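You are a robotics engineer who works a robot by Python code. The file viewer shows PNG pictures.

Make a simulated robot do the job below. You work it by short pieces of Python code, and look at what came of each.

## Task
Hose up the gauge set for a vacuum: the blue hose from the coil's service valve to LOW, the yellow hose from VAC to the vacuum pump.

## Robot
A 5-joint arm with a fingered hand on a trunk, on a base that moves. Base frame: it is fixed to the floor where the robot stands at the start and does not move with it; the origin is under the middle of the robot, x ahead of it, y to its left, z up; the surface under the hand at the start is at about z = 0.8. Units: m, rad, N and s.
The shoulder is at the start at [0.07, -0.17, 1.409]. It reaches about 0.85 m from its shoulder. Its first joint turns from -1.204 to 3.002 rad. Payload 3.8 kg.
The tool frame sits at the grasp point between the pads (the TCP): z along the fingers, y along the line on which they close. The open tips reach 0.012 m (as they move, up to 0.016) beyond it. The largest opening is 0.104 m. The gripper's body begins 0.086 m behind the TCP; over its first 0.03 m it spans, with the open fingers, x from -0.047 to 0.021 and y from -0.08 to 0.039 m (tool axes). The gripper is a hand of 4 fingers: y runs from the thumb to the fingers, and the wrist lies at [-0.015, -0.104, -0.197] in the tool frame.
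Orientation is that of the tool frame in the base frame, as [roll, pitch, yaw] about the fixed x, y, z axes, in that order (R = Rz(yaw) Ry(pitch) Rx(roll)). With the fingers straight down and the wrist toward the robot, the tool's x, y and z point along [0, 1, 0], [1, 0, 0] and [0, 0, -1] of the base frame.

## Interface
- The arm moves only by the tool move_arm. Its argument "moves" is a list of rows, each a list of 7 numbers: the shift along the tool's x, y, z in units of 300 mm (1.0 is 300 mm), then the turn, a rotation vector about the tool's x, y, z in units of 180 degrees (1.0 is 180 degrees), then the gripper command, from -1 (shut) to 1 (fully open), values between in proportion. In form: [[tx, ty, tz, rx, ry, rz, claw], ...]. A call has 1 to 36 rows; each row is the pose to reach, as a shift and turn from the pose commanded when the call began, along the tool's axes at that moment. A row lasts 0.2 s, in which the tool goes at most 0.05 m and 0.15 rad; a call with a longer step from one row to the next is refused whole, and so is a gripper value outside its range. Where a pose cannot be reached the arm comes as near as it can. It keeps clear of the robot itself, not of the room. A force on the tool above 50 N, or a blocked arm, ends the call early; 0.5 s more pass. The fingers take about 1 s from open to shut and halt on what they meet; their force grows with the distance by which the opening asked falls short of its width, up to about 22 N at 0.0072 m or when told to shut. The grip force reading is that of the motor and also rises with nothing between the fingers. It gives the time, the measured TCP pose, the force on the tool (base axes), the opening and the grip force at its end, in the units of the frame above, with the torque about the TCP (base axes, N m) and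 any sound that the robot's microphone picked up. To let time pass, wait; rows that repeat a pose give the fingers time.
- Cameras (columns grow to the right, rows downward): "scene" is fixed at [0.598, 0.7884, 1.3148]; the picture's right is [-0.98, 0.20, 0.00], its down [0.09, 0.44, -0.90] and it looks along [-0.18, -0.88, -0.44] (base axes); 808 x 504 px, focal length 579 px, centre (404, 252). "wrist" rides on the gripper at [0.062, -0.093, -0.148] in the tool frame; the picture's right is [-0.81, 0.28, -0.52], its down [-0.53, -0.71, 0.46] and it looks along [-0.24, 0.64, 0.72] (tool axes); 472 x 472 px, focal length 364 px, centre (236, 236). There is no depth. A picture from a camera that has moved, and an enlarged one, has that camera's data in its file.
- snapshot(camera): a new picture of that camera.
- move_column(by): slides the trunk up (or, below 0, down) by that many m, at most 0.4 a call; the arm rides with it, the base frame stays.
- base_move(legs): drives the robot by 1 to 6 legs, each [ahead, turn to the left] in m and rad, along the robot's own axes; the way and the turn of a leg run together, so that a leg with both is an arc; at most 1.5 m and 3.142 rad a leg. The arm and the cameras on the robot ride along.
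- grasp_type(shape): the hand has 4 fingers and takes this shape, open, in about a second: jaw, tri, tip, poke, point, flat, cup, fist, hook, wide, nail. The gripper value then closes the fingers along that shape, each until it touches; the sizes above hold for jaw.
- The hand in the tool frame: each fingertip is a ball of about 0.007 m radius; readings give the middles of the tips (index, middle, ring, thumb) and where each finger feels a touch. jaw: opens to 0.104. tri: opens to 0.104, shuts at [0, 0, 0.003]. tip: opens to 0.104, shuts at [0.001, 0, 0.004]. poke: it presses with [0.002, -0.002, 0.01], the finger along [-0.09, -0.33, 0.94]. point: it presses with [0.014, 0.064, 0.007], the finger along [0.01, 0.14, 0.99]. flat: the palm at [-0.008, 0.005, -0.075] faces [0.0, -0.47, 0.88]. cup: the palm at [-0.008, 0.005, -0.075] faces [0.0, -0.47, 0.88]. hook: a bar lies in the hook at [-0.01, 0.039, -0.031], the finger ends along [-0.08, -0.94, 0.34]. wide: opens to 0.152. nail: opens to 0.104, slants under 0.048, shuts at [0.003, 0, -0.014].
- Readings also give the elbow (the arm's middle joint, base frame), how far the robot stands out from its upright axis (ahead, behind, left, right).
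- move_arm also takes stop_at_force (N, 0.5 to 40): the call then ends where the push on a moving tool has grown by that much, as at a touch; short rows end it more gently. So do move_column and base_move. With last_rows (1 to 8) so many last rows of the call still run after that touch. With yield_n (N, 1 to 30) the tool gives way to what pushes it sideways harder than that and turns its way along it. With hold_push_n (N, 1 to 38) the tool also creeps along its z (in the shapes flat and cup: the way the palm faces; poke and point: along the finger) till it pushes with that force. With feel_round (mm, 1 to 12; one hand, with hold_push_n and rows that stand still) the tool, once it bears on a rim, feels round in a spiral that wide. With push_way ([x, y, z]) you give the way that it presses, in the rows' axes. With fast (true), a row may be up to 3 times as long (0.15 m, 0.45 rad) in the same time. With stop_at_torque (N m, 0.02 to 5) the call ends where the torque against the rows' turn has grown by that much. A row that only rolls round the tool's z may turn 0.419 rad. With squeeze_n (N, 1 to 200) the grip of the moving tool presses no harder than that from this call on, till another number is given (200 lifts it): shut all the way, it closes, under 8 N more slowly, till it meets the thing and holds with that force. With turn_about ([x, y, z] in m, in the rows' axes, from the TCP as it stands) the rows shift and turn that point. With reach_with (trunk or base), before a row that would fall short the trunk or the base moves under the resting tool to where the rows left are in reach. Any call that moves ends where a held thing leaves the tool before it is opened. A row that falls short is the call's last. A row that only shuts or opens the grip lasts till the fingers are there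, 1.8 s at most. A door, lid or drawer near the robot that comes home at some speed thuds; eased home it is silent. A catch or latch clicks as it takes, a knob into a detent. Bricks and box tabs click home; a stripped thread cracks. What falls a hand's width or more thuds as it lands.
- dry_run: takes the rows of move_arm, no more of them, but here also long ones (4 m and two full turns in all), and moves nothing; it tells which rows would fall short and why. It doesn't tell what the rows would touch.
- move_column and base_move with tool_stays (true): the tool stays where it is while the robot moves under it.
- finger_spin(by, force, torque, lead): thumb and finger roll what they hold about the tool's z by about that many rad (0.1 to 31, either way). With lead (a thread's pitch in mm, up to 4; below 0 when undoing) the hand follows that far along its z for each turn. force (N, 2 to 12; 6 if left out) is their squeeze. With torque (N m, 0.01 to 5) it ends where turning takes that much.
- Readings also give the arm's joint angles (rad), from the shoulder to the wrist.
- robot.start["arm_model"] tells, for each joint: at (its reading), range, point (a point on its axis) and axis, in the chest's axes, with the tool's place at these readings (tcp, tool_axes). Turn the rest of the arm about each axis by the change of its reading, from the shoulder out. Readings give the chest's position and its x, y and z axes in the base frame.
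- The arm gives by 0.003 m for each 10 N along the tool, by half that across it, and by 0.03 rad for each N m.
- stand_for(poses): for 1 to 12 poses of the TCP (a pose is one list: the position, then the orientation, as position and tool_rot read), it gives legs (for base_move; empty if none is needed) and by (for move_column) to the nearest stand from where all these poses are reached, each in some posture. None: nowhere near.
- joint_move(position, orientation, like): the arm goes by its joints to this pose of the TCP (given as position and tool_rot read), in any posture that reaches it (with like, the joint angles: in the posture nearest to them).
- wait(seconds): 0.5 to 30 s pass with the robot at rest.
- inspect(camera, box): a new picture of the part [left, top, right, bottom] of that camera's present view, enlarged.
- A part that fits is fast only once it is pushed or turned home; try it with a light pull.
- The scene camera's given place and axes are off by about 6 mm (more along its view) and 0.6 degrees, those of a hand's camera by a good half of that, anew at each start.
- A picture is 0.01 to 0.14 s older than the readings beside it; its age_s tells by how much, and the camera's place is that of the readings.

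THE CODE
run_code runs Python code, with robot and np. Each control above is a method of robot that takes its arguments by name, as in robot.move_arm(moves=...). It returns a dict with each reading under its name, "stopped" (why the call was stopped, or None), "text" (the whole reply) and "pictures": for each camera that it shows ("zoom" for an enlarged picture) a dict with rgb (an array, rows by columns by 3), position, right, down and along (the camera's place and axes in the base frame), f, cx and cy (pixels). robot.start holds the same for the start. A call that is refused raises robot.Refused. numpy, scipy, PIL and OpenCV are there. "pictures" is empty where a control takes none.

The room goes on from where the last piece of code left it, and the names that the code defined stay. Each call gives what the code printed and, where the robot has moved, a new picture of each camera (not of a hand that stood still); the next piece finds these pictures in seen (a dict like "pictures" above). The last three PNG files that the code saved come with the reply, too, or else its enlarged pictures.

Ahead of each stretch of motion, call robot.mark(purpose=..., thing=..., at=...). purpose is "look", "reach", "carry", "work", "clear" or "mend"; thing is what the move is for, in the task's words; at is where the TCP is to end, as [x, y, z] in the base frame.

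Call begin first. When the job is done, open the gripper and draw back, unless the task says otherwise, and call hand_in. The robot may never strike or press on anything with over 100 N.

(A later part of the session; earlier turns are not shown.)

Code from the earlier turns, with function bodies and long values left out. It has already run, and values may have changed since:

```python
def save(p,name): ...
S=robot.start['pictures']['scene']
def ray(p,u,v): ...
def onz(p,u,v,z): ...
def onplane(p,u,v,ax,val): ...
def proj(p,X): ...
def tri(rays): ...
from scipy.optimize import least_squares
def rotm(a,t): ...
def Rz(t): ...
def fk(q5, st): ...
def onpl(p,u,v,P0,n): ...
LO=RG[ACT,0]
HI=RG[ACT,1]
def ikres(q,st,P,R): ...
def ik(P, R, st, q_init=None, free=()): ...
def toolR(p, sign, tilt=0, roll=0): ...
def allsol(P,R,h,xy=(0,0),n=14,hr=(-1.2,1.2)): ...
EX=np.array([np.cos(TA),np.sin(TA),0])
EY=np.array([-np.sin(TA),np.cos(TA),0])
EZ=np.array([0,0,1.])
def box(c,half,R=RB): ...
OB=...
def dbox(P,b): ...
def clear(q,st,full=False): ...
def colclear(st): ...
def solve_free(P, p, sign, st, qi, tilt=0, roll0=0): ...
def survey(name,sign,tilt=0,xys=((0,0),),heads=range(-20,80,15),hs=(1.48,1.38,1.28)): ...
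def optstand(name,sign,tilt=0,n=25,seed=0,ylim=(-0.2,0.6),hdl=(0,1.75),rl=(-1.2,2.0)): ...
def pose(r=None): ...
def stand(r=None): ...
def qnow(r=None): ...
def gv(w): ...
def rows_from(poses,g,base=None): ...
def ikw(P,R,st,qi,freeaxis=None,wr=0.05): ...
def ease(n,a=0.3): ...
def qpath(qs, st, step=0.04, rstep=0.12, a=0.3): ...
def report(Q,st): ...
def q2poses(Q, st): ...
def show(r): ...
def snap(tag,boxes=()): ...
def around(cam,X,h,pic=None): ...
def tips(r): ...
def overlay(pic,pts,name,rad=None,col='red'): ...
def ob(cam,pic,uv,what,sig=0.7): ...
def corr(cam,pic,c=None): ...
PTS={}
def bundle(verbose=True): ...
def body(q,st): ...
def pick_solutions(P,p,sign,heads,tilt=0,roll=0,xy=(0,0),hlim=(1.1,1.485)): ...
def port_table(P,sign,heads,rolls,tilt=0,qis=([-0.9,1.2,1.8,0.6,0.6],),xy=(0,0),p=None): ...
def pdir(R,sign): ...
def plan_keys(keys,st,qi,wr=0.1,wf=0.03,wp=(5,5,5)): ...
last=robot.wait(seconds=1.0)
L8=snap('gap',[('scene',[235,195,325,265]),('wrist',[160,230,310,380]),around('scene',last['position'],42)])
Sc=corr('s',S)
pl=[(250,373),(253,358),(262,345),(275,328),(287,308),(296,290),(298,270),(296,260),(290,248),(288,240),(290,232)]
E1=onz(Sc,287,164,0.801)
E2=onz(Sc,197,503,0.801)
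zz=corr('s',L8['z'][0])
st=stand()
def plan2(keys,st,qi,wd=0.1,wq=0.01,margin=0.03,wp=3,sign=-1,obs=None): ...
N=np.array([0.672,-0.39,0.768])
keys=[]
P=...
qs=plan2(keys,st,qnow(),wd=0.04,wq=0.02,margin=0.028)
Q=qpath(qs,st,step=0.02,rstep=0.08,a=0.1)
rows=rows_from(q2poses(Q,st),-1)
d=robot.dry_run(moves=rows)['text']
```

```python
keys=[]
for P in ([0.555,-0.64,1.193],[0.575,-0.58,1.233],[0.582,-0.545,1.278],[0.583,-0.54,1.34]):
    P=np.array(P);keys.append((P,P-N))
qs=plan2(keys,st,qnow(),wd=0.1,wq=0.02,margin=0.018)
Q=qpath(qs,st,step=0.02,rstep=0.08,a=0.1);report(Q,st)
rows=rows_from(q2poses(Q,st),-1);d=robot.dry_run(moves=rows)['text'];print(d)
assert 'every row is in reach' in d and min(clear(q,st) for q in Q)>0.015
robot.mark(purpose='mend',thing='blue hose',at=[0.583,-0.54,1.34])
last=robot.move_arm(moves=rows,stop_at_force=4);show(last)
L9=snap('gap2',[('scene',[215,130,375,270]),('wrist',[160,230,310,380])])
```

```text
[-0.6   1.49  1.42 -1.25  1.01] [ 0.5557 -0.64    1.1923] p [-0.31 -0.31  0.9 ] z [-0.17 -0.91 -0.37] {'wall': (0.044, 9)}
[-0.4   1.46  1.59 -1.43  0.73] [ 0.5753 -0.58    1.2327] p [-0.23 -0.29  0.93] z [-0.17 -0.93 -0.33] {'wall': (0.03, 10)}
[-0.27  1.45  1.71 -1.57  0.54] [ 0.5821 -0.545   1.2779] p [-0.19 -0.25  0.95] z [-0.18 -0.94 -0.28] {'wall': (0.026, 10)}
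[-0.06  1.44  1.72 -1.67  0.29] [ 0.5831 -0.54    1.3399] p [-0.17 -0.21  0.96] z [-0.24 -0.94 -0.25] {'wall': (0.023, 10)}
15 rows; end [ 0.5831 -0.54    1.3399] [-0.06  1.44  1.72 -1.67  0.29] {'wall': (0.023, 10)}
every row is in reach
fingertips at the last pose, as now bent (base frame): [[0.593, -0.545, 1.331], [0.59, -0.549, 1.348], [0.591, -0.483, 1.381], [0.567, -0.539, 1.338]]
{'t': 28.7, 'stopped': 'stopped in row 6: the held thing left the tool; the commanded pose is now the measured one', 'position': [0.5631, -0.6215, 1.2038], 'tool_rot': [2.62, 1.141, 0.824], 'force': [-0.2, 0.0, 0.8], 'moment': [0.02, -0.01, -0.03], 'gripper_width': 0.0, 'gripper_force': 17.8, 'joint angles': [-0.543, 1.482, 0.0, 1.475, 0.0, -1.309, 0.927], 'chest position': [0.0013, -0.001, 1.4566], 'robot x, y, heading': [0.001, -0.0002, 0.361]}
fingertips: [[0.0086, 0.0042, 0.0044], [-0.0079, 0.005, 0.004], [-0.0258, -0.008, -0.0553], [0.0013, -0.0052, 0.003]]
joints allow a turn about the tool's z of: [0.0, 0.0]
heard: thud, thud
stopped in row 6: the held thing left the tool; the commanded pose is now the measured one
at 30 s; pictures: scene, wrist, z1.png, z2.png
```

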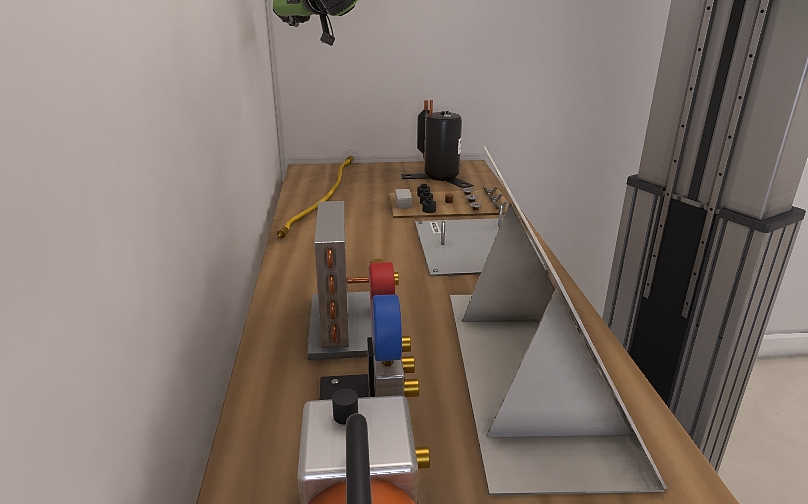

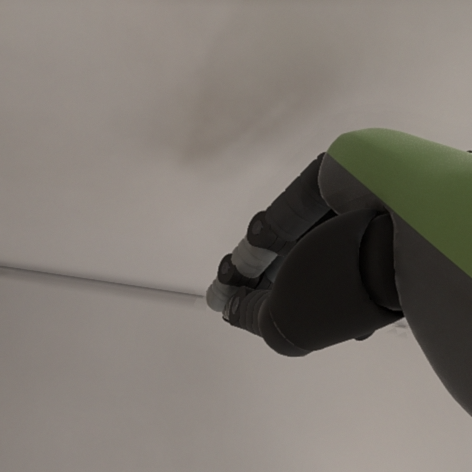

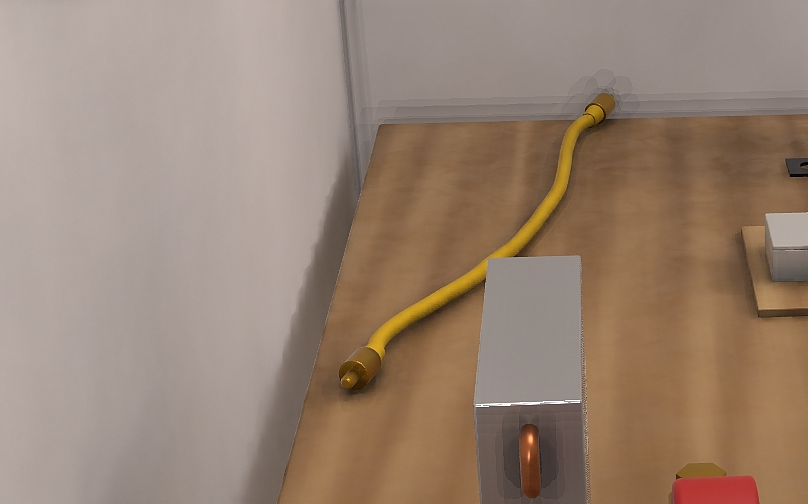

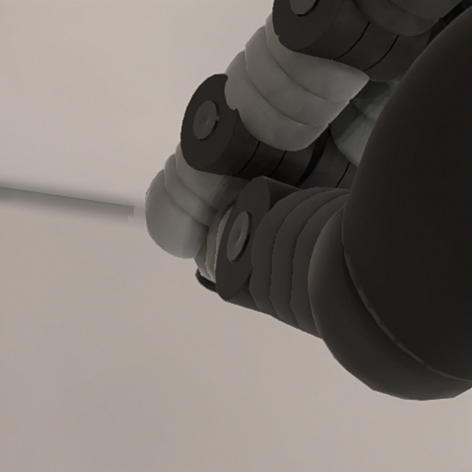

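```python
OB['table']=box((E1+E2)/2-EX*0.29+EY*0.3-EZ*0.05,[0.29,0.89,0.05])
OB['wall2']=box(E1-EY*(0.02+0.1)+EZ*0.4,[2,0.1,2])
print(OB['table'][0],(E1+E2)/2)
st=stand()
stL=np.array([-0.39,-0.07,0.0,0.6])
best=[]
view=np.array([0.9,-0.12,-0.42]);view/=np.linalg.norm(view)
camdir=np.array([-0.24,0.64,0.72])+0.25*np.array([0.81,-0.28,0.52])  # free left part of the picture
camdir/=np.linalg.norm(camdir)
for qi in ([-0.6,1.5,2.1,-0.5,1.5],[-0.9,1.8,2.0,-0.5,2.2],[-0.2,1.0,2.1,-0.8,1.0]):
    def f(q):
        p,r,_=fk(q,stL);B,rr=body(q,stL);B2,_=body(q,st)
        d2=np.concatenate([dbox(B2,b)-rr for k,b in OB.items()])
        return np.r_[0.3*(r@camdir-view),3*np.maximum(B@EX+rr-0.06,0),3*np.maximum(0.06-d2,0),0.02*(q-qnow()),0.5*(p[2]-0.33)]
    r=least_squares(f,qi,bounds=(LO+0.15,HI-0.15));q=r.x;p,R,pts=fk(q,stL)
    print(r.cost,q.round(2),p,R@camdir,'now',fk(q,st)[0],clear(q,st,True),'elbow',pts[2])
    best.append((r.cost,q))
qL=min(best,key=lambda b:b[0])[1]
Q=qpath([qnow(),qL],st);report(Q,st)
for t in np.linspace(0,1,6):
    s=st+(np.r_[stL[:3],st[3]]-st)*t;print(clear(qL,s,True),colclear(s))
for h in np.linspace(1.45,0.6,8): print(clear(qL,np.r_[stL[:3],h],True))
```

```text
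[0.4139 0.0609 0.751 ] [ 0.6721 -0.2669  0.801 ]
0.002033934984825198 [-0.55  0.92  2.36 -0.83 -1.08] [ 0.0262 -0.4105  0.2687] [ 0.8657 -0.0658 -0.4963] now [ 0.5102 -0.1748  1.1253] {} elbow [-0.4029 -0.5094  0.4097]
0.002033934978630525 [-0.55  0.92  2.36 -0.83 -1.08] [ 0.0262 -0.4105  0.2687] [ 0.8657 -0.0658 -0.4963] now [ 0.5102 -0.1748  1.1253] {} elbow [-0.4029 -0.5094  0.4097]
0.0019331612630923076 [-0.54 -0.25  2.36 -0.56  0.79] [ 0.0238 -0.1743  0.2648] [ 0.9284 -0.028  -0.3706] now [0.4255 0.0456 1.1214] {} elbow [-0.4645 -0.1548  0.3031]
30 rows; end [0.4255 0.0456 1.1214] [-0.54 -0.25  2.36 -0.56  0.79] {'wall': (0.04, 9), 'panel': (0.026, 2)}
{} 0.11107068731189611
{'panel': (0.057, 12)} 0.19582233330327964
{} 0.28053968812615115
{} 0.3651808385328962
{} 0.44970425833341376
{} 0.5340690193149649
{}
{}
{}
{'table': (0.055, 9)}
{}
{}
{}
{}
at 30 s; pictures: none, as the robot has not moved
```

```python
def f(q):
    p,r,_=fk(q,stL);B,rr=body(q,stL);B2,_=body(q,st)
    d2=np.concatenate([dbox(B2,b)-rr for k,b in OB.items()])
    return np.r_[0.2*(r@camdir-view),3*np.maximum(B@EX+rr-0.06,0),3*np.maximum(0.06-d2,0),0.02*(q-qnow())*[1,0.3,1,1,0],0.06*(q[4]-0.3),0.2*(p[2]-0.33)]
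r=least_squares(f,[-0.5,0.5,2.2,-0.7,0.3],bounds=(LO+0.15,HI-0.12));qL=r.x;p,R,pts=fk(qL,stL)
print(r.cost,qL.round(2),p,R@camdir,'now',fk(qL,st)[0],clear(qL,st,True),'elbow',pts[2])
Q=qpath([qnow(),qL],st,step=0.045,rstep=0.14);report(Q,st)
for t in np.linspace(0,1,6):
    s=st+(np.r_[stL[:3],st[3]]-st)*t;print(clear(qL,s,True))
for h in np.linspace(1.45,0.6,12): print(clear(qL,np.r_[stL[:3],h],True),end='')
rows=rows_from(q2poses(Q,st),np.linspace(-1,gv(0.05),len(Q)));d=robot.dry_run(moves=rows)['text'];print(d)
```

```text
0.0005422680237553997 [-0.53 -0.25  2.39 -0.63  0.27] [ 0.0173 -0.1812  0.2531] [ 0.9157 -0.0512 -0.3987] now [0.4218 0.0369 1.1097] {} elbow [-0.4604 -0.1548  0.3011]
26 rows; end [0.4218 0.0369 1.1097] [-0.53 -0.25  2.39 -0.63  0.27] {'wall': (0.041, 9), 'panel': (0.022, 3)}
{}
{'panel': (0.044, 12)}
{}
{}
{}
{}
{}{}{}{}{}{'table': (0.056, 10)}{'table': (0.057, 9)}{}{}{}{}{}would fall short: row 22, 23, 24, 25, 26 (row 22: the arm would meet the robot's body; short by 0.02 m and 0.052 rad; no clear posture reaches the last pose from here; with reach_with the robot looks for a place from which the rows are in reach)
fingertips at the last pose, as now bent (base frame): [[0.422, 0.047, 1.111], [0.423, 0.031, 1.103], [0.389, -0.014, 1.144], [0.421, 0.038, 1.108]]
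at 30 s; pictures: scene, wrist
```

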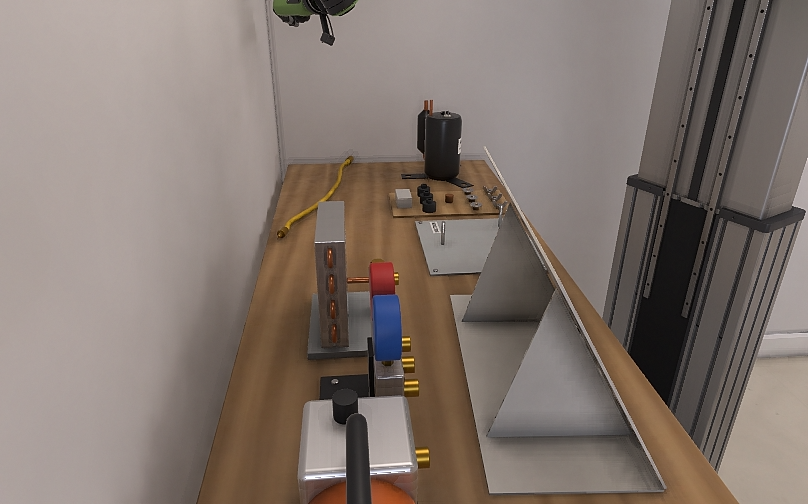

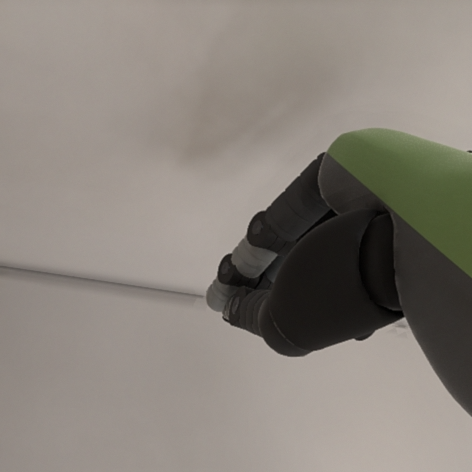

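```python
lo=LO+0.15;lo[1]=0.75
r=least_squares(f,[-0.5,0.9,2.2,-0.7,0.3],bounds=(lo,HI-0.12));qL=r.x;p,R,pts=fk(qL,stL)
print(r.cost,qL.round(2),p,R@camdir,'now',fk(qL,st)[0],clear(qL,st,True),'elbow',pts[2])
Q=qpath([qnow(),qL],st,step=0.045,rstep=0.14);report(Q,st)
for t in np.linspace(0,1,6):
    s=st+(np.r_[stL[:3],st[3]]-st)*t;print(clear(qL,s,True))
for h in np.linspace(1.45,0.6,12): print(clear(qL,np.r_[stL[:3],h],True),end='')
rows=rows_from(q2poses(Q,st),np.linspace(-1,gv(0.05),len(Q)));d=robot.dry_run(moves=rows)['text'];print(d)
assert 'every row is in reach' in d and min(clear(q,st) for q in Q)>0.035
robot.mark(purpose='mend',thing='blue hose',at=[float(v) for v in p])
last=robot.move_arm(moves=rows);show(last)
last=robot.base_move(legs=[[-0.4,float(-st[2])]]);show(last);print(last['stands out'])
```

```text
0.0009523209572032055 [-0.57  0.75  2.39 -0.76  0.14] [-0.0024 -0.341   0.2319] [ 0.8537 -0.0173 -0.5205] now [ 0.4591 -0.1198  1.0885] {} elbow [-0.4294 -0.4707  0.3751]
17 rows; end [ 0.4591 -0.1198  1.0885] [-0.57  0.75  2.39 -0.76  0.14] {'wall': (0.04, 9)}
{}
{}
{}
{}
{}
{}
{}{}{}{}{'table': (0.057, 10)}{'table': (0.054, 10)}{}{}{}{}{}{}every row is in reach
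fingertips at the last pose, as now bent (base frame): [[0.455, -0.112, 1.08], [0.464, -0.124, 1.09], [0.434, -0.131, 1.152], [0.458, -0.119, 1.086]]
{'t': 33.6, 'stopped': None, 'position': [0.4583, -0.1206, 1.0884], 'tool_rot': [2.828, 0.503, 2.301], 'force': [-0.1, 0.4, 0.1], 'moment': [0.0, -0.01, -0.02], 'gripper_width': 0.048, 'gripper_force': 0.0, 'joint angles': [-0.571, 0.752, 0.0, 2.389, 0.0, -0.757, 0.133], 'chest position': [0.0013, -0.0007, 1.4566], 'robot x, y, heading': [0.001, -0.0002, 0.361]}
fingertips: [[0.0086, 0.0329, 0.0039], [-0.0091, 0.0321, 0.0039], [-0.0258, -0.008, -0.0553], [-0.0003, -0.0329, 0.0031]]
joints allow a turn about the tool's z of: [0.0, 0.0]
{'t': 36.2, 'stopped': None, 'position': [0.0055, -0.3416, 1.0866], 'tool_rot': [2.822, 0.497, 1.952], 'force': [0.9, -0.7, 0.3], 'moment': [0.03, 0.03, -0.01], 'gripper_width': 0.0481, 'gripper_force': 0.0, 'joint angles': [-0.572, 0.756, 0.0, 2.386, 0.0, -0.749, 0.143], 'chest position': [-0.3838, -0.0715, 1.4579], 'robot x, y, heading': [-0.3869, -0.0708, 0.009]}
fingertips: [[0.0086, 0.0329, 0.0039], [-0.0091, 0.0321, 0.0039], [-0.0258, -0.008, -0.0553], [-0.0003, -0.0329, 0.0031]]
[0.437, 0.272, 0.309, 0.481]
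at 36 s; pictures: scene, wrist
```

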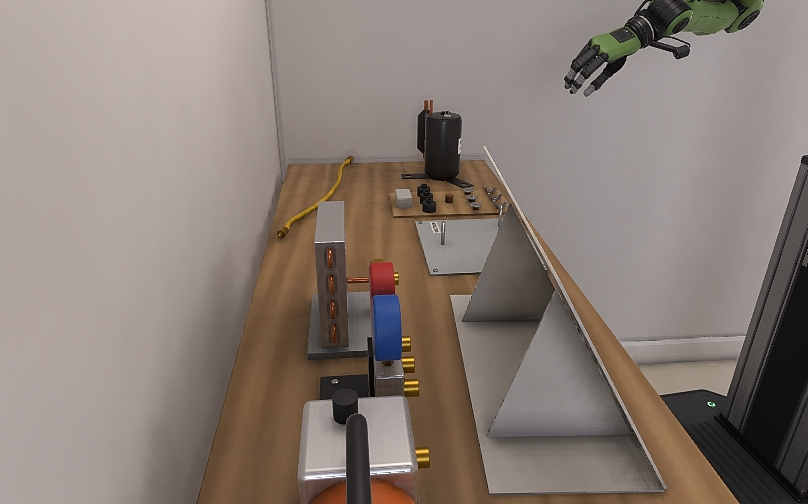

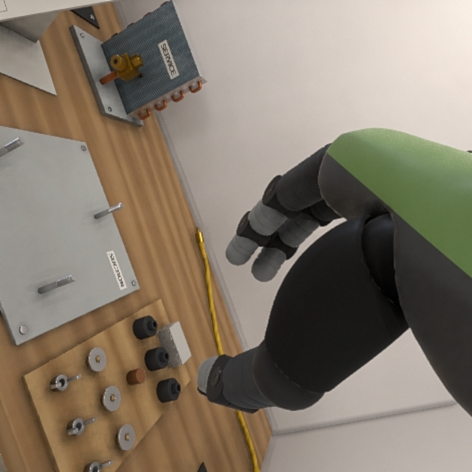

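```python
L10=snap('back1',[('wrist',[90,30,160,100]),('wrist',[0,0,220,220]),('scene',[540,220,808,504])])
for u,v in ((560,262),(620,343),(680,422),(738,500)): X=onz(Sc,u,v,0.801);print(X,X@EX)
zz=corr('s',L10['z'][2])
B,rr=body(qnow(),stand());print((B@EX+rr).max(), tips(last)@EX)
```

```text
[ 0.1099 -0.1254  0.801 ] 0.12196499729812672
[0.1363 0.1414 0.801 ] 0.12129434062659065
[0.1512 0.3109 0.801 ] 0.11902307643658773
[0.1629 0.429  0.801 ] 0.11875891416870724
0.07091186580085428 [0.0638 0.0704 0.0173 0.0162]
at 36 s; pictures: z1.png, z2.png, z3.png
```

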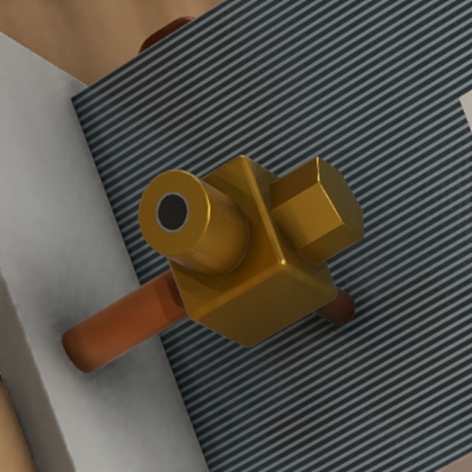

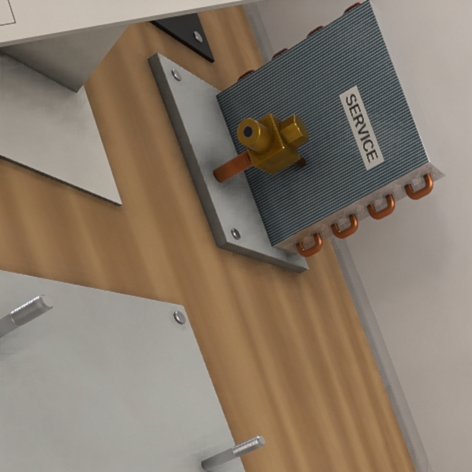

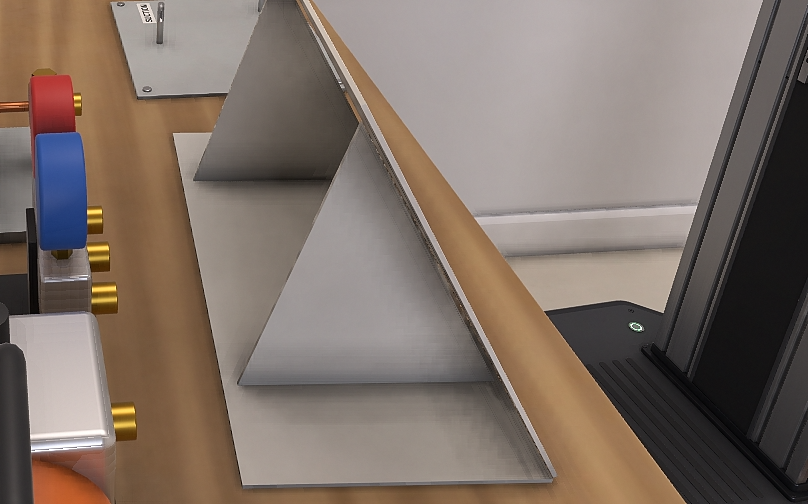

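```python
robot.mark(purpose='mend',thing='blue hose',at=[0.005,-0.34,0.33])
last=robot.move_column(by=-0.38);show(last)
L11=snap('down1')
save(L11['w'],'z1.png');save(L11['s'],'z2.png')
if not last['stopped']:
    last=robot.move_column(by=-0.38);show(last)
L12=snap('down2')
```

```text
{'t': 41.4, 'stopped': None, 'position': [0.0039, -0.3408, 0.7082], 'tool_rot': [2.822, 0.497, 1.952], 'force': [-1.0, -0.2, 0.1], 'moment': [0.0, 0.02, -0.02], 'gripper_width': 0.0481, 'gripper_force': 0.0, 'joint angles': [-0.572, 0.759, 0.0, 2.388, 0.0, -0.752, 0.147], 'chest position': [-0.3855, -0.0719, 1.0764], 'robot x, y, heading': [-0.3869, -0.0708, 0.009]}
fingertips: [[0.0086, 0.0329, 0.0039], [-0.0091, 0.0321, 0.0039], [-0.0258, -0.008, -0.0553], [-0.0003, -0.0329, 0.0031]]
{'t': 46.6, 'stopped': None, 'position': [0.0037, -0.341, 0.3275], 'tool_rot': [2.82, 0.497, 1.951], 'force': [-0.5, -1.0, 0.3], 'moment': [-0.02, 0.0, 0.01], 'gripper_width': 0.0481, 'gripper_force': 0.1, 'joint angles': [-0.572, 0.757, 0.0, 2.388, 0.0, -0.75, 0.147], 'chest position': [-0.3865, -0.0711, 0.6977], 'robot x, y, heading': [-0.3869, -0.0708, 0.009]}
fingertips: [[0.0086, 0.0329, 0.0039], [-0.0091, 0.0321, 0.0039], [-0.0258, -0.008, -0.0553], [-0.0003, -0.0329, 0.0031]]
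at 47 s; pictures: scene, wrist, z1.png, z2.png
```

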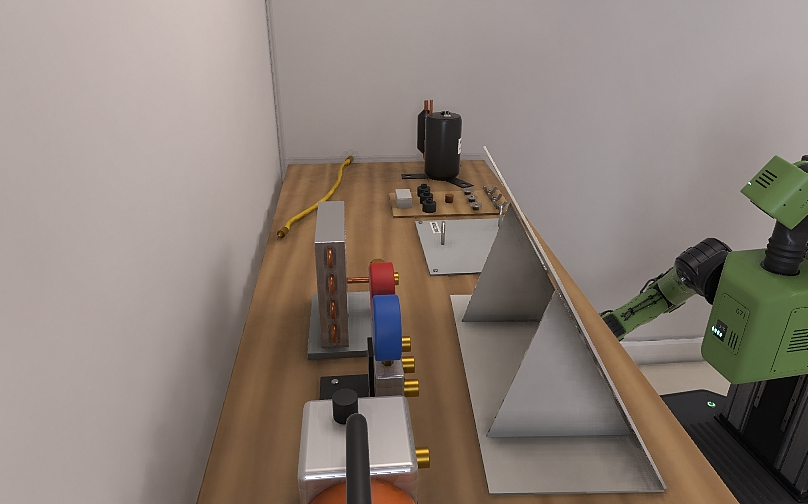

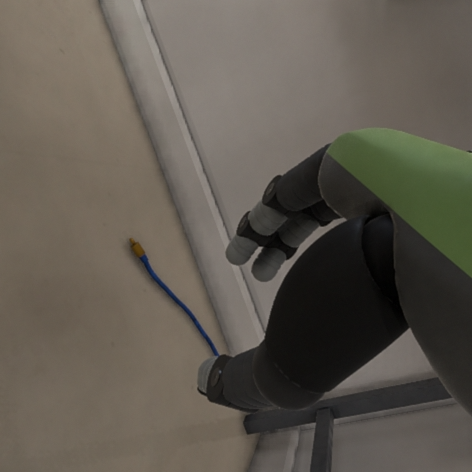

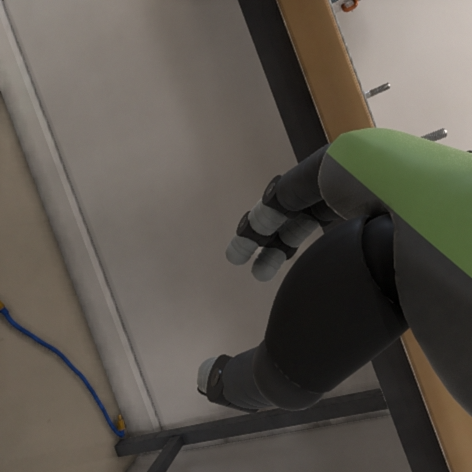

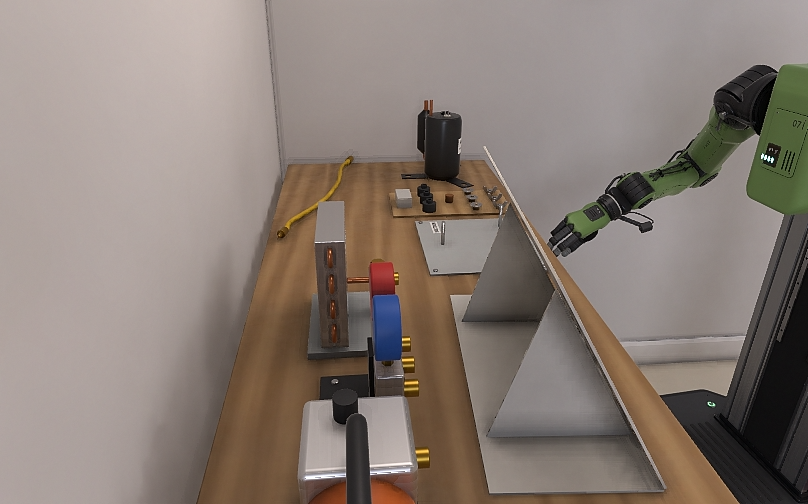

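```python
L12=snap('down2',[('wrist',[105,215,185,295]),('scene',[640,140,808,400])])
w=corr('w',L12['w']);w1=corr('w',L11['w'])
for n,uv in dict(tip=(131,239),nutf=(134,243),nutr=(142,254),sl=(147,264),h1=(156,279),h2=(181,303),h3=(200,328),h4=(217,355)).items(): print(n,onz(w,*uv,0.008))
for n,uv in dict(skirt1=(100,0),skirt2=(225,345),leg=(247,433)).items(): X=onz(w,*uv,0.0);print(n,X,X@EX)
for n,uv in dict(nutr=(3,310),h1=(16,327),h2=(58,352),h3=(85,382),h4=(108,420),h5=(122,435),nut2=(121,422),leg=(118,456)).items(): print(n,onz(w1,*uv,0.008))
# bench edge and apron from the half-way picture
for n,uv in dict(top=(327,0),topb=(277,0),topb2=(327,140),apr=(237,0),apr2=(298,160),apr3=(375,370),apr4=(410,470)).items(): print(n,onpl(w1,*uv,EX*0.12,EX),onpl(w1,*uv,EX*0.15,EX)[2])
```

```text
tip [ 0.4369 -0.2876  0.008 ]
nutf [ 0.4408 -0.2967  0.008 ]
nutr [ 0.4511 -0.3218  0.008 ]
sl [ 0.4535 -0.3434  0.008 ]
h1 [ 0.4619 -0.3778  0.008 ]
h2 [ 0.5147 -0.4511  0.008 ]
h3 [ 0.5487 -0.5261  0.008 ]
h4 [ 0.5734 -0.6072  0.008 ]
skirt1 [0.7457 0.3003 0.    ] 0.7115066787550898
skirt2 [ 0.6485 -0.6196  0.    ] 0.7078053267227843
leg [ 0.5762 -0.8137  0.    ] 0.6554117586371199
nutr [ 0.4511 -0.3279  0.008 ]
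h1 [ 0.4617 -0.3751  0.008 ]
h2 [ 0.5343 -0.4793  0.008 ]
h3 [ 0.5699 -0.5868  0.008 ]
h4 [ 0.5856 -0.7121  0.008 ]
h5 [ 0.6073 -0.776   0.008 ]
nut2 [ 0.6232 -0.7475  0.008 ]
leg [ 0.5658 -0.8059  0.008 ]
top [ 0.1004 -0.1993  0.8023] 0.8060067345470762
topb [ 0.1019 -0.1839  0.7747] 0.7750534993367214
topb2 [ 0.0923 -0.2788  0.7738] 0.774063894689462
apr [ 0.1033 -0.1707  0.7511] 0.7485833009500997
apr2 [ 0.0918 -0.2835  0.7524] 0.7500274130503799
apr3 [ 0.0769 -0.4304  0.7522] 0.7498380069516398
apr4 [ 0.0698 -0.5001  0.7511] 0.7486148084838273
at 47 s; pictures: z1.png, z2.png
```

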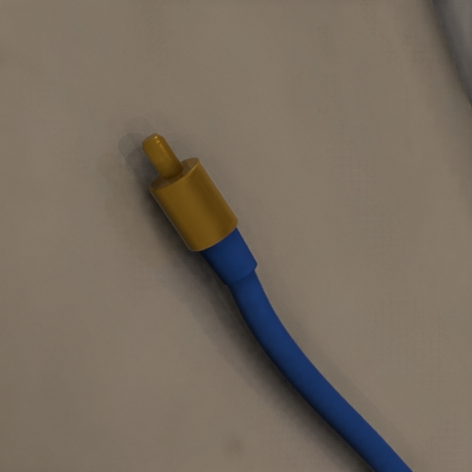

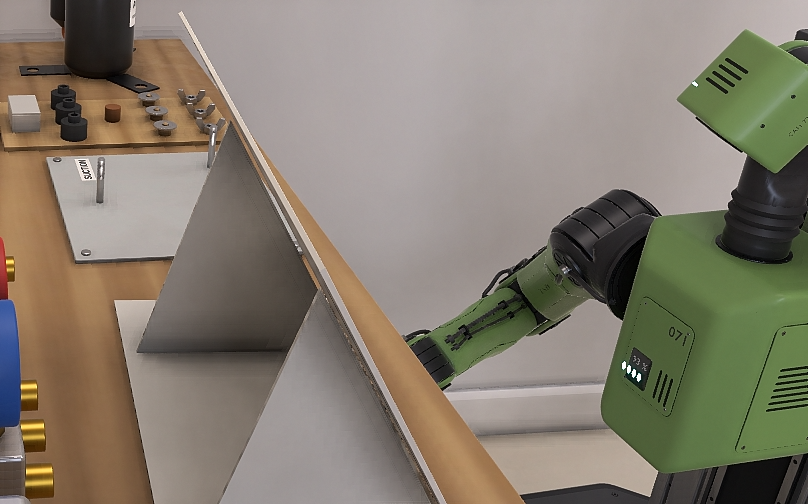

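```python
OB['table']=box(EX*(0.12+0.2885)+EY*(E1@EY+0.9)+EZ*0.775,[0.2885,0.9,0.026])
OB['floor']=box([0,0,-0.5],[3,3,0.5])
zz=corr('w',L12['z'][0])
fr=onz(zz,174,174,0.009);re=onz(zz,214,238,0.009);tp=onz(zz,152,140,0.009);sl=onz(zz,241,273,0.009);print(fr,re,tp,sl)
PF=(fr+re)/2;pF=tp-sl;pF/=np.linalg.norm(pF);print(PF,pF)
PF[2]=0.012
def arc_end(st,d,a):
    h=st[2];L=d*np.sinc(a/2/np.pi);return np.array([st[0]+L*np.cos(h+a/2),st[1]+L*np.sin(h+a/2),h+a])
st=stand();res=[]
for tilt in (0,):
  R=toolR(pF,1,np.radians(tilt),0)
  for h in (0.56,0.6,0.65):
    for d in (0.15,0.22,0.3):
        got=[]
        for qi,a0 in (([0.3,0.3,1.3,-1,0.3],0),([-0.8,1.2,1.3,-0.3,1.8],0.7),([0,0.8,1.3,-0.8,1],0.3),([0.5,0,1.2,-1,-0.3],-0.3)):
            r=least_squares(lambda x:ikres(x[:5],np.r_[arc_end(st,d,x[5]),h],PF,R),np.r_[qi,a0],bounds=(np.r_[LO,-1],np.r_[HI,1.3]))
            if np.linalg.norm(r.fun)<3e-4 and not any(abs(r.x[5]-g)<0.01 for g in got):
                got.append(r.x[5]);s=np.r_[arc_end(st,d,r.x[5]),h];print(h,d,np.degrees(r.x[5]).round(1),r.x[:5].round(2),s[:2],'n',(s[:2]@EX[:2]).round(3),clear(r.x[:5],s,True))
```

```text
[ 0.4388 -0.2996  0.009 ] [ 0.4454 -0.3234  0.009 ] [ 0.435 -0.287  0.009] [ 0.4519 -0.3375  0.009 ]
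[ 0.4421 -0.3115  0.009 ] [-0.3181  0.9481  0.    ]
0.56 0.3 40.0 [-0.84  1.11  1.17  0.14  1.4 ] [-0.1111  0.0318] n -0.114 {'floor': (0.033, 12)}
at 47 s; pictures: none, as the robot has not moved
```

```python
R=toolR(pF,1,0,0)
for h in (0.565,0.58):
  for d in (0.29,0.31,0.33):
    r=least_squares(lambda x:ikres(x[:5],np.r_[arc_end(st,d,x[5]),h],PF,R),np.r_[-0.84,1.11,1.17,0.14,1.4,0.7],bounds=(np.r_[LO,-1],np.r_[HI,1.3]))
    s=np.r_[arc_end(st,d,r.x[5]),h];print(h,d,np.linalg.norm(r.fun).round(4),np.degrees(r.x[5]).round(1),r.x[:5].round(2),s[:2],'n',(s[:2]@EX[:2]).round(3),clear(r.x[:5],s,True),fk(r.x[:5],s)[2][2])
d=0.31;h=0.57
r=least_squares(lambda x:ikres(x[:5],np.r_[arc_end(st,d,x[5]),h],PF,R),np.r_[-0.84,1.11,1.17,0.14,1.4,0.7],bounds=(np.r_[LO,-1],np.r_[HI,1.3]))
qF=r.x[:5];aF=r.x[5];print(qF,aF)
Q=qpath([qnow(),qF],st,step=0.045,rstep=0.14);report(Q,st)
for t in np.linspace(0,1,6):
    s=np.r_[arc_end(st,d*t,aF*t),0.67];print(fk(qF,s)[0],fk(qF,s)[2][2],clear(qF,s,True))
rows=rows_from(q2poses(Q,st),np.linspace(gv(0.048),gv(0.04),len(Q)));print(robot.dry_run(moves=rows)['text'])
```

```text
0.565 0.29 0.0 42.8 [-0.83  1.08  1.07  0.21  1.41] [-0.1237  0.0347] n -0.127 {'floor': (0.033, 12)} [ 0.1762 -0.3256  0.4342]
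0.565 0.31 0.0 39.3 [-0.84  1.09  1.18  0.14  1.38] [-0.1012  0.0338] n -0.104 {'floor': (0.033, 12)} [ 0.1786 -0.3448  0.4381]
0.565 0.33 0.0 36.3 [-0.85  1.09  1.28  0.08  1.34] [-0.079   0.0327] n -0.082 {'floor': (0.033, 12)} [ 0.1808 -0.3609  0.4401]
0.58 0.29 0.0 47.2 [-0.79  1.    0.89  0.33  1.39] [-0.1292  0.044 ] n -0.133 {'floor': (0.033, 12)} [ 0.1796 -0.2916  0.4291]
0.58 0.31 0.0 42.7 [-0.81  1.02  1.04  0.23  1.35] [-0.1054  0.0416] n -0.109 {'floor': (0.033, 12)} [ 0.1806 -0.3191  0.4365]
0.58 0.33 0.0 39.1 [-0.83  1.03  1.16  0.16  1.32] [-0.0825  0.04  ] n -0.086 {'floor': (0.033, 12)} [ 0.1821 -0.3389  0.4402]
[-0.8322  1.0663  1.1411  0.1657  1.3684] 0.7044621154255492
14 rows; end [-0.1967 -0.6887  0.1397] [-0.83  1.07  1.14  0.17  1.37] {'wall2': (0.051, 8)}
[-0.1967 -0.6887  0.112 ] [-0.4137 -0.5378  0.5378] {'wall2': (0.051, 8)}
[-0.0501 -0.651   0.112 ] [-0.2862 -0.5321  0.5378] {}
[ 0.0897 -0.5931  0.112 ] [-0.1607 -0.5085  0.5378] {}
[ 0.2201 -0.5162  0.112 ] [-0.0397 -0.4675  0.5378] {}
[ 0.3383 -0.4217  0.112 ] [ 0.0742 -0.41    0.5378] {}
[ 0.4421 -0.3115  0.112 ] [ 0.179  -0.337   0.5378] {'table': (0.041, 22)}
every row is in reach
fingertips at the last pose, as now bent (base frame): [[-0.164, -0.694, 0.135], [-0.171, -0.711, 0.135], [-0.213, -0.711, 0.194], [-0.228, -0.678, 0.136]]
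at 47 s; pictures: scene, wrist
```

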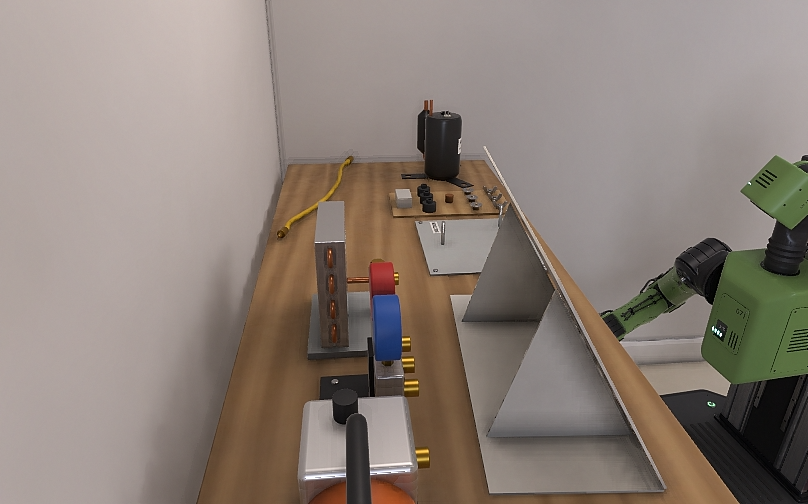

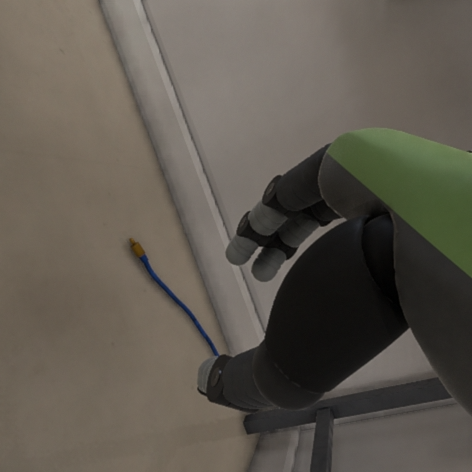

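```python
robot.mark(purpose='mend',thing='blue hose',at=[0.442,-0.311,0.012])
last=robot.move_column(by=-0.045);show(last)
for t in np.linspace(0,1,5): print(clear(qnow(),np.r_[arc_end(st,d*t,aF*t),0.653],True),end='')
last=robot.base_move(legs=[[0.31,float(aF)]]);show(last)
L13=snap('under1')
st=stand();print(st,st[:2]@EX[:2])
q,s,e=ik(PF,toolR(pF,1,0,0),st,qF,free=(3,));print(q,s,e)
```

```text
{'t': 47.7, 'stopped': None, 'position': [0.0045, -0.3404, 0.283], 'tool_rot': [2.82, 0.497, 1.951], 'force': [0.0, -0.5, 0.1], 'moment': [-0.04, 0.0, 0.02], 'gripper_width': 0.0481, 'gripper_force': 0.0, 'joint angles': [-0.574, 0.757, 0.0, 2.386, 0.0, -0.749, 0.145], 'chest position': [-0.387, -0.0711, 0.6533], 'robot x, y, heading': [-0.3869, -0.0708, 0.009]}
fingertips: [[0.0086, 0.0329, 0.0039], [-0.0091, 0.0321, 0.0039], [-0.0258, -0.008, -0.0553], [-0.0003, -0.0329, 0.0031]]
{}{}{}{}{'table': (0.055, 22)}{'t': 50.1, 'stopped': None, 'position': [0.357, 0.0778, 0.2824], 'tool_rot': [2.823, 0.497, 2.655], 'force': [0.3, 0.0, -0.3], 'moment': [0.01, -0.01, 0.03], 'gripper_width': 0.0481, 'gripper_force': 0.1, 'joint angles': [-0.572, 0.75, 0.0, 2.384, 0.0, -0.749, 0.138], 'chest position': [-0.115, 0.0311, 0.6526], 'robot x, y, heading': [-0.1153, 0.0336, 0.719]}
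fingertips: [[0.0086, 0.0329, 0.0039], [-0.0091, 0.0321, 0.0039], [-0.0258, -0.008, -0.0553], [-0.0003, -0.0329, 0.0031]]
[-0.115   0.0311  0.7115  0.6526] -0.11755357018123008
[-0.8458  1.1107  1.1674  0.1469  1.4129] [-0.115   0.0311  0.7115  0.5584] 8.132326131995088e-13
at 50 s; pictures: scene, wrist
```

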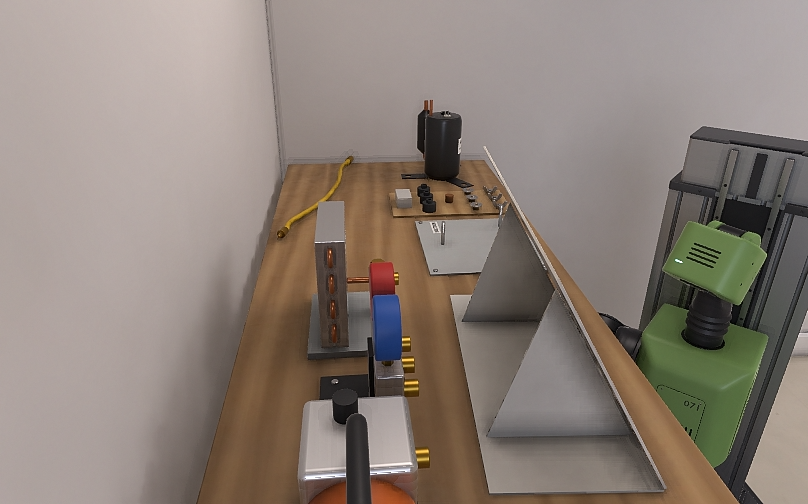

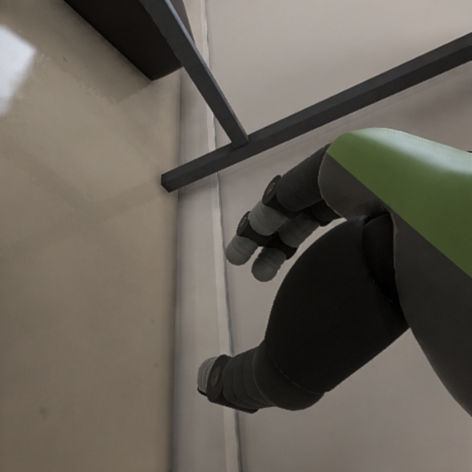

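```python
w=corr('w',L13['w']);X=onz(w,165,187,0);print('left back leg',X,X@EX,X@EY)
Q=qpath([qnow(),q],st,step=0.045,rstep=0.14);report(Q,st)
rows=rows_from(q2poses(Q,st),np.linspace(gv(0.048),gv(0.036),len(Q)));d=robot.dry_run(moves=rows)['text'];print(d)
assert 'every row is in reach' in d
last=robot.move_arm(moves=rows);show(last)
L14=snap('floorhover',[around('wrist',PF,50)])
```

```text
left back leg [0.7157 0.5542 0.    ] 0.6560361122166 0.6236534104731928
14 rows; end [ 0.4421 -0.3115  0.1062] [-0.85  1.11  1.17  0.15  1.41] {}
every row is in reach
fingertips at the last pose, as now bent (base frame): [[0.47, -0.294, 0.103], [0.475, -0.311, 0.103], [0.443, -0.338, 0.162], [0.411, -0.323, 0.104]]
{'t': 53.7, 'stopped': None, 'position': [0.4435, -0.3117, 0.1067], 'tool_rot': [-3.141, -0.001, 1.896], 'force': [0.1, 0.0, 0.1], 'moment': [0.0, 0.0, -0.02], 'gripper_width': 0.0357, 'gripper_force': 0.1, 'joint angles': [-0.846, 1.114, 0.0, 1.162, 0.0, 0.154, 1.415], 'chest position': [-0.1149, 0.0312, 0.6526], 'robot x, y, heading': [-0.1153, 0.0336, 0.719]}
fingertips: [[0.0083, 0.0254, 0.0034], [-0.0085, 0.0256, 0.0041], [-0.0258, -0.008, -0.0553], [0.0009, -0.0264, 0.0034]]
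joints allow a turn about the tool's z of: [0.0, 0.0]
at 54 s; pictures: scene, wrist, z1.png
```

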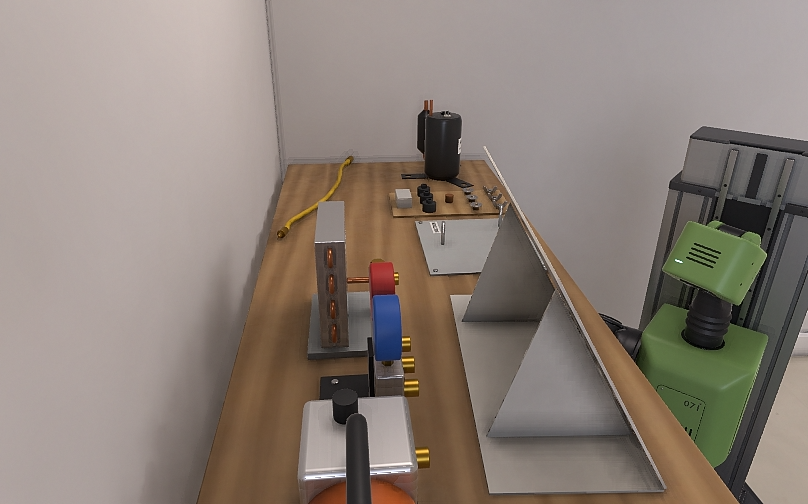

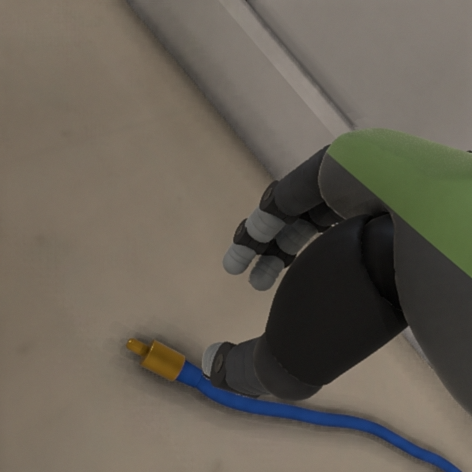

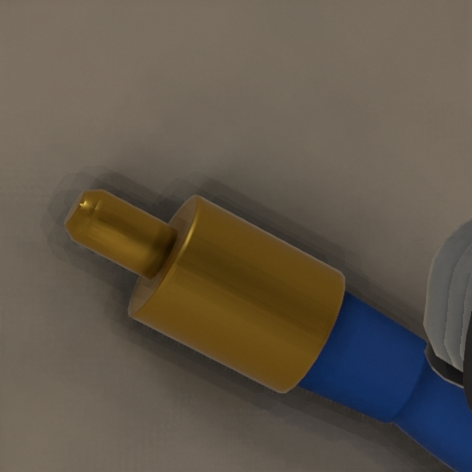

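```python
z0=L12['z'][0];z1=L14['z'][0]
for k,u0,u1 in (('front',(174,174),((196+128)/2,(196+316)/2)),('rear',((240+190)/2,(224+250)/2),((345+287)/2,(275+392)/2)),('tip',(152,139),(73,212))):
    ob('w',z0,u0,'bf'+k);ob('w',z1,u1,'bf'+k)
# service valve hole and others seen so far
r=bundle()
zz=corr('w',z1)
fr=onz(zz,162,256,0.009);re=onz(zz,316,333.5,0.009);tp=onz(zz,73,212,0.009);print(fr,re,tp,np.linalg.norm(onz(zz,196,196,0.009)-onz(zz,128,316,0.009)))
```

```text
b1front [ 0.6131 -0.3802  0.81  ] [1.3 1.1 1.7]
b1rear [ 0.6166 -0.3556  0.8095] [1.3 1.  1.6]
b1sl [ 0.6186 -0.3395  0.809 ] [1.8 1.1 2.5]
b1tip [ 0.6137 -0.3947  0.8063] [1.3 1.1 1.6]
bffront [ 0.4358 -0.3028  0.0115] [1.8 0.8 3.3]
bfrear [ 0.4442 -0.3265  0.0108] [1.9 0.9 3.4]
bftip [ 0.4309 -0.2899  0.0123] [1.7 0.8 3.2]
cal {'w': array([-0.0031,  0.0005,  0.0088,  0.0053,  0.0076,  0.0069]), 's': array([-0.001 ,  0.0002,  0.0004,  0.0001, -0.0026, -0.0003])} rms 0.69
[ 0.4368 -0.3032  0.009 ] [ 0.445  -0.3269  0.009 ] [ 0.4321 -0.29    0.009 ] 0.019072691914779814
at 54 s; pictures: none, as the robot has not moved
```

```python
def goto_posture(P,R,g,stop=None,step=0.01):
    st=stand();pm,_=pose();off=pm-fk(qnow(),st)[0]
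    q,s,e=ik(P-off,R,st,qnow(),free=(3,));print('need h',s[3],e,q.round(3))
    Q=qpath([qnow(),q],st,step=step,rstep=0.08)
    return rows_from(q2poses(Q,st),g),s[3]
PF=np.array([0.4405,-0.3148,0.013]);pF=np.array([-0.33,0.944,0])
rows,hh=goto_posture(PF,toolR(pF,1,0,0),gv(0.032))
last=robot.move_arm(moves=rows);show(last)
last=robot.move_column(by=float(0.019-last['position'][2]));show(last)
L15=snap('floor2',[('wrist',[150,230,300,380])])
overlay(corr('w',L15['z'][0]),tips(last),'z2.png',0.007)
```

```text
need h 0.5603788356392968 6.4084586925203065e-12 [-0.846  1.108  1.149  0.173  1.4  ]
{'t': 54.7, 'stopped': None, 'position': [0.4409, -0.3148, 0.105], 'tool_rot': [-3.139, -0.005, 1.907], 'force': [-0.3, -0.8, -0.6], 'moment': [0.02, 0.01, 0.03], 'gripper_width': 0.0324, 'gripper_force': 0.0, 'joint angles': [-0.846, 1.107, 0.0, 1.155, 0.0, 0.168, 1.401], 'chest position': [-0.1149, 0.0311, 0.6526], 'robot x, y, heading': [-0.1153, 0.0336, 0.719]}
fingertips: [[0.0081, 0.0227, 0.004], [-0.0093, 0.0245, 0.0037], [-0.0254, -0.0065, -0.056], [0.0002, -0.0225, 0.0024]]
joints allow a turn about the tool's z of: [0.0, 0.0]
{'t': 56.3, 'stopped': None, 'position': [0.4409, -0.3142, 0.0184], 'tool_rot': [3.139, -0.002, 1.906], 'force': [0.5, -0.1, -0.4], 'moment': [0.01, 0.02, 0.03], 'gripper_width': 0.0324, 'gripper_force': 0.0, 'joint angles': [-0.843, 1.103, 0.0, 1.154, 0.0, 0.168, 1.398], 'chest position': [-0.1144, 0.0301, 0.5689], 'robot x, y, heading': [-0.1153, 0.0336, 0.719]}
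fingertips: [[0.0081, 0.0227, 0.004], [-0.0093, 0.0245, 0.0037], [-0.0254, -0.0065, -0.056], [0.0002, -0.024, 0.0026]]
at 56 s; pictures: scene, wrist, z1.png, z2.png
```

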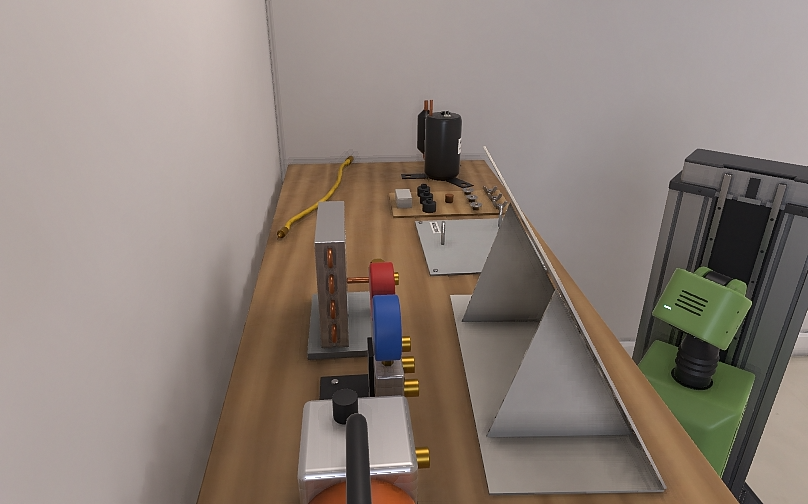

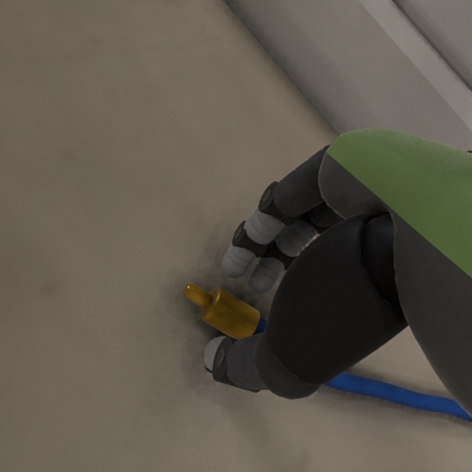

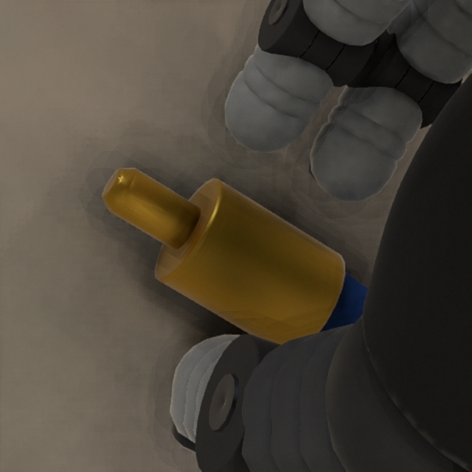

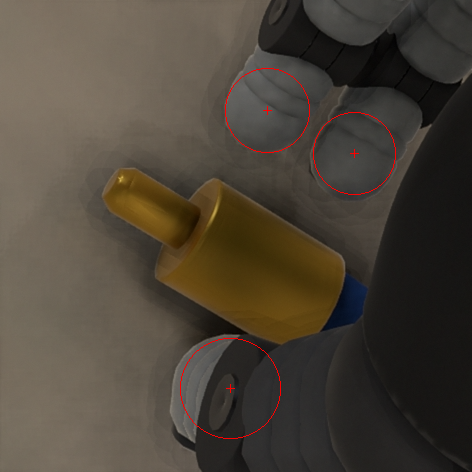

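```python
z2=L15['z'][0]
ob('w',z2,((217+156)/2,(179+277)/2),'bffront');ob('w',z2,(113,187),'bftip')
r=bundle(False)
zz=corr('w',z2);p,R=pose()
for zf in (0.009,0.011):
    fr=onz(zz,186.5,228,zf);tp=onz(zz,113,187,zf);e1=onz(zz,217,179,zf);e2=onz(zz,343,260,zf)
    print(R.T@(fr-p),R.T@(tp-p),R.T@(e1-p),R.T@(e2-p),np.linalg.norm(e1-onz(zz,156,277,zf)))
for k in ('front','rear','tip'): print(k,PTS['bf'+k],R.T@(PTS['bf'+k]-p))
```

```text
cal {'w': array([-0.0025,  0.0001,  0.0088,  0.0033,  0.0039,  0.0069]), 's': array([-0.001 ,  0.0002,  0.0008,  0.0005, -0.0024, -0.0006])} rms 0.71
[ 0.0125 -0.0011  0.0094] [ 0.0259 -0.0013  0.0094] [0.0106 0.0096 0.0094] [-0.0153  0.0085  0.0094] 0.020854771193007007
[ 0.0131 -0.0023  0.0074] [ 0.0264 -0.0025  0.0074] [0.0112 0.0082 0.0074] [-0.0142  0.0072  0.0074] 0.02057671124141173
front [ 0.4369 -0.303   0.0075] [ 0.0119 -0.0001  0.0109]
rear [ 0.4452 -0.3269  0.0075] [-0.0134 -0.0001  0.0109]
tip [ 0.4319 -0.2901  0.0081] [ 0.0257 -0.0006  0.0104]
at 56 s; pictures: none, as the robot has not moved
```

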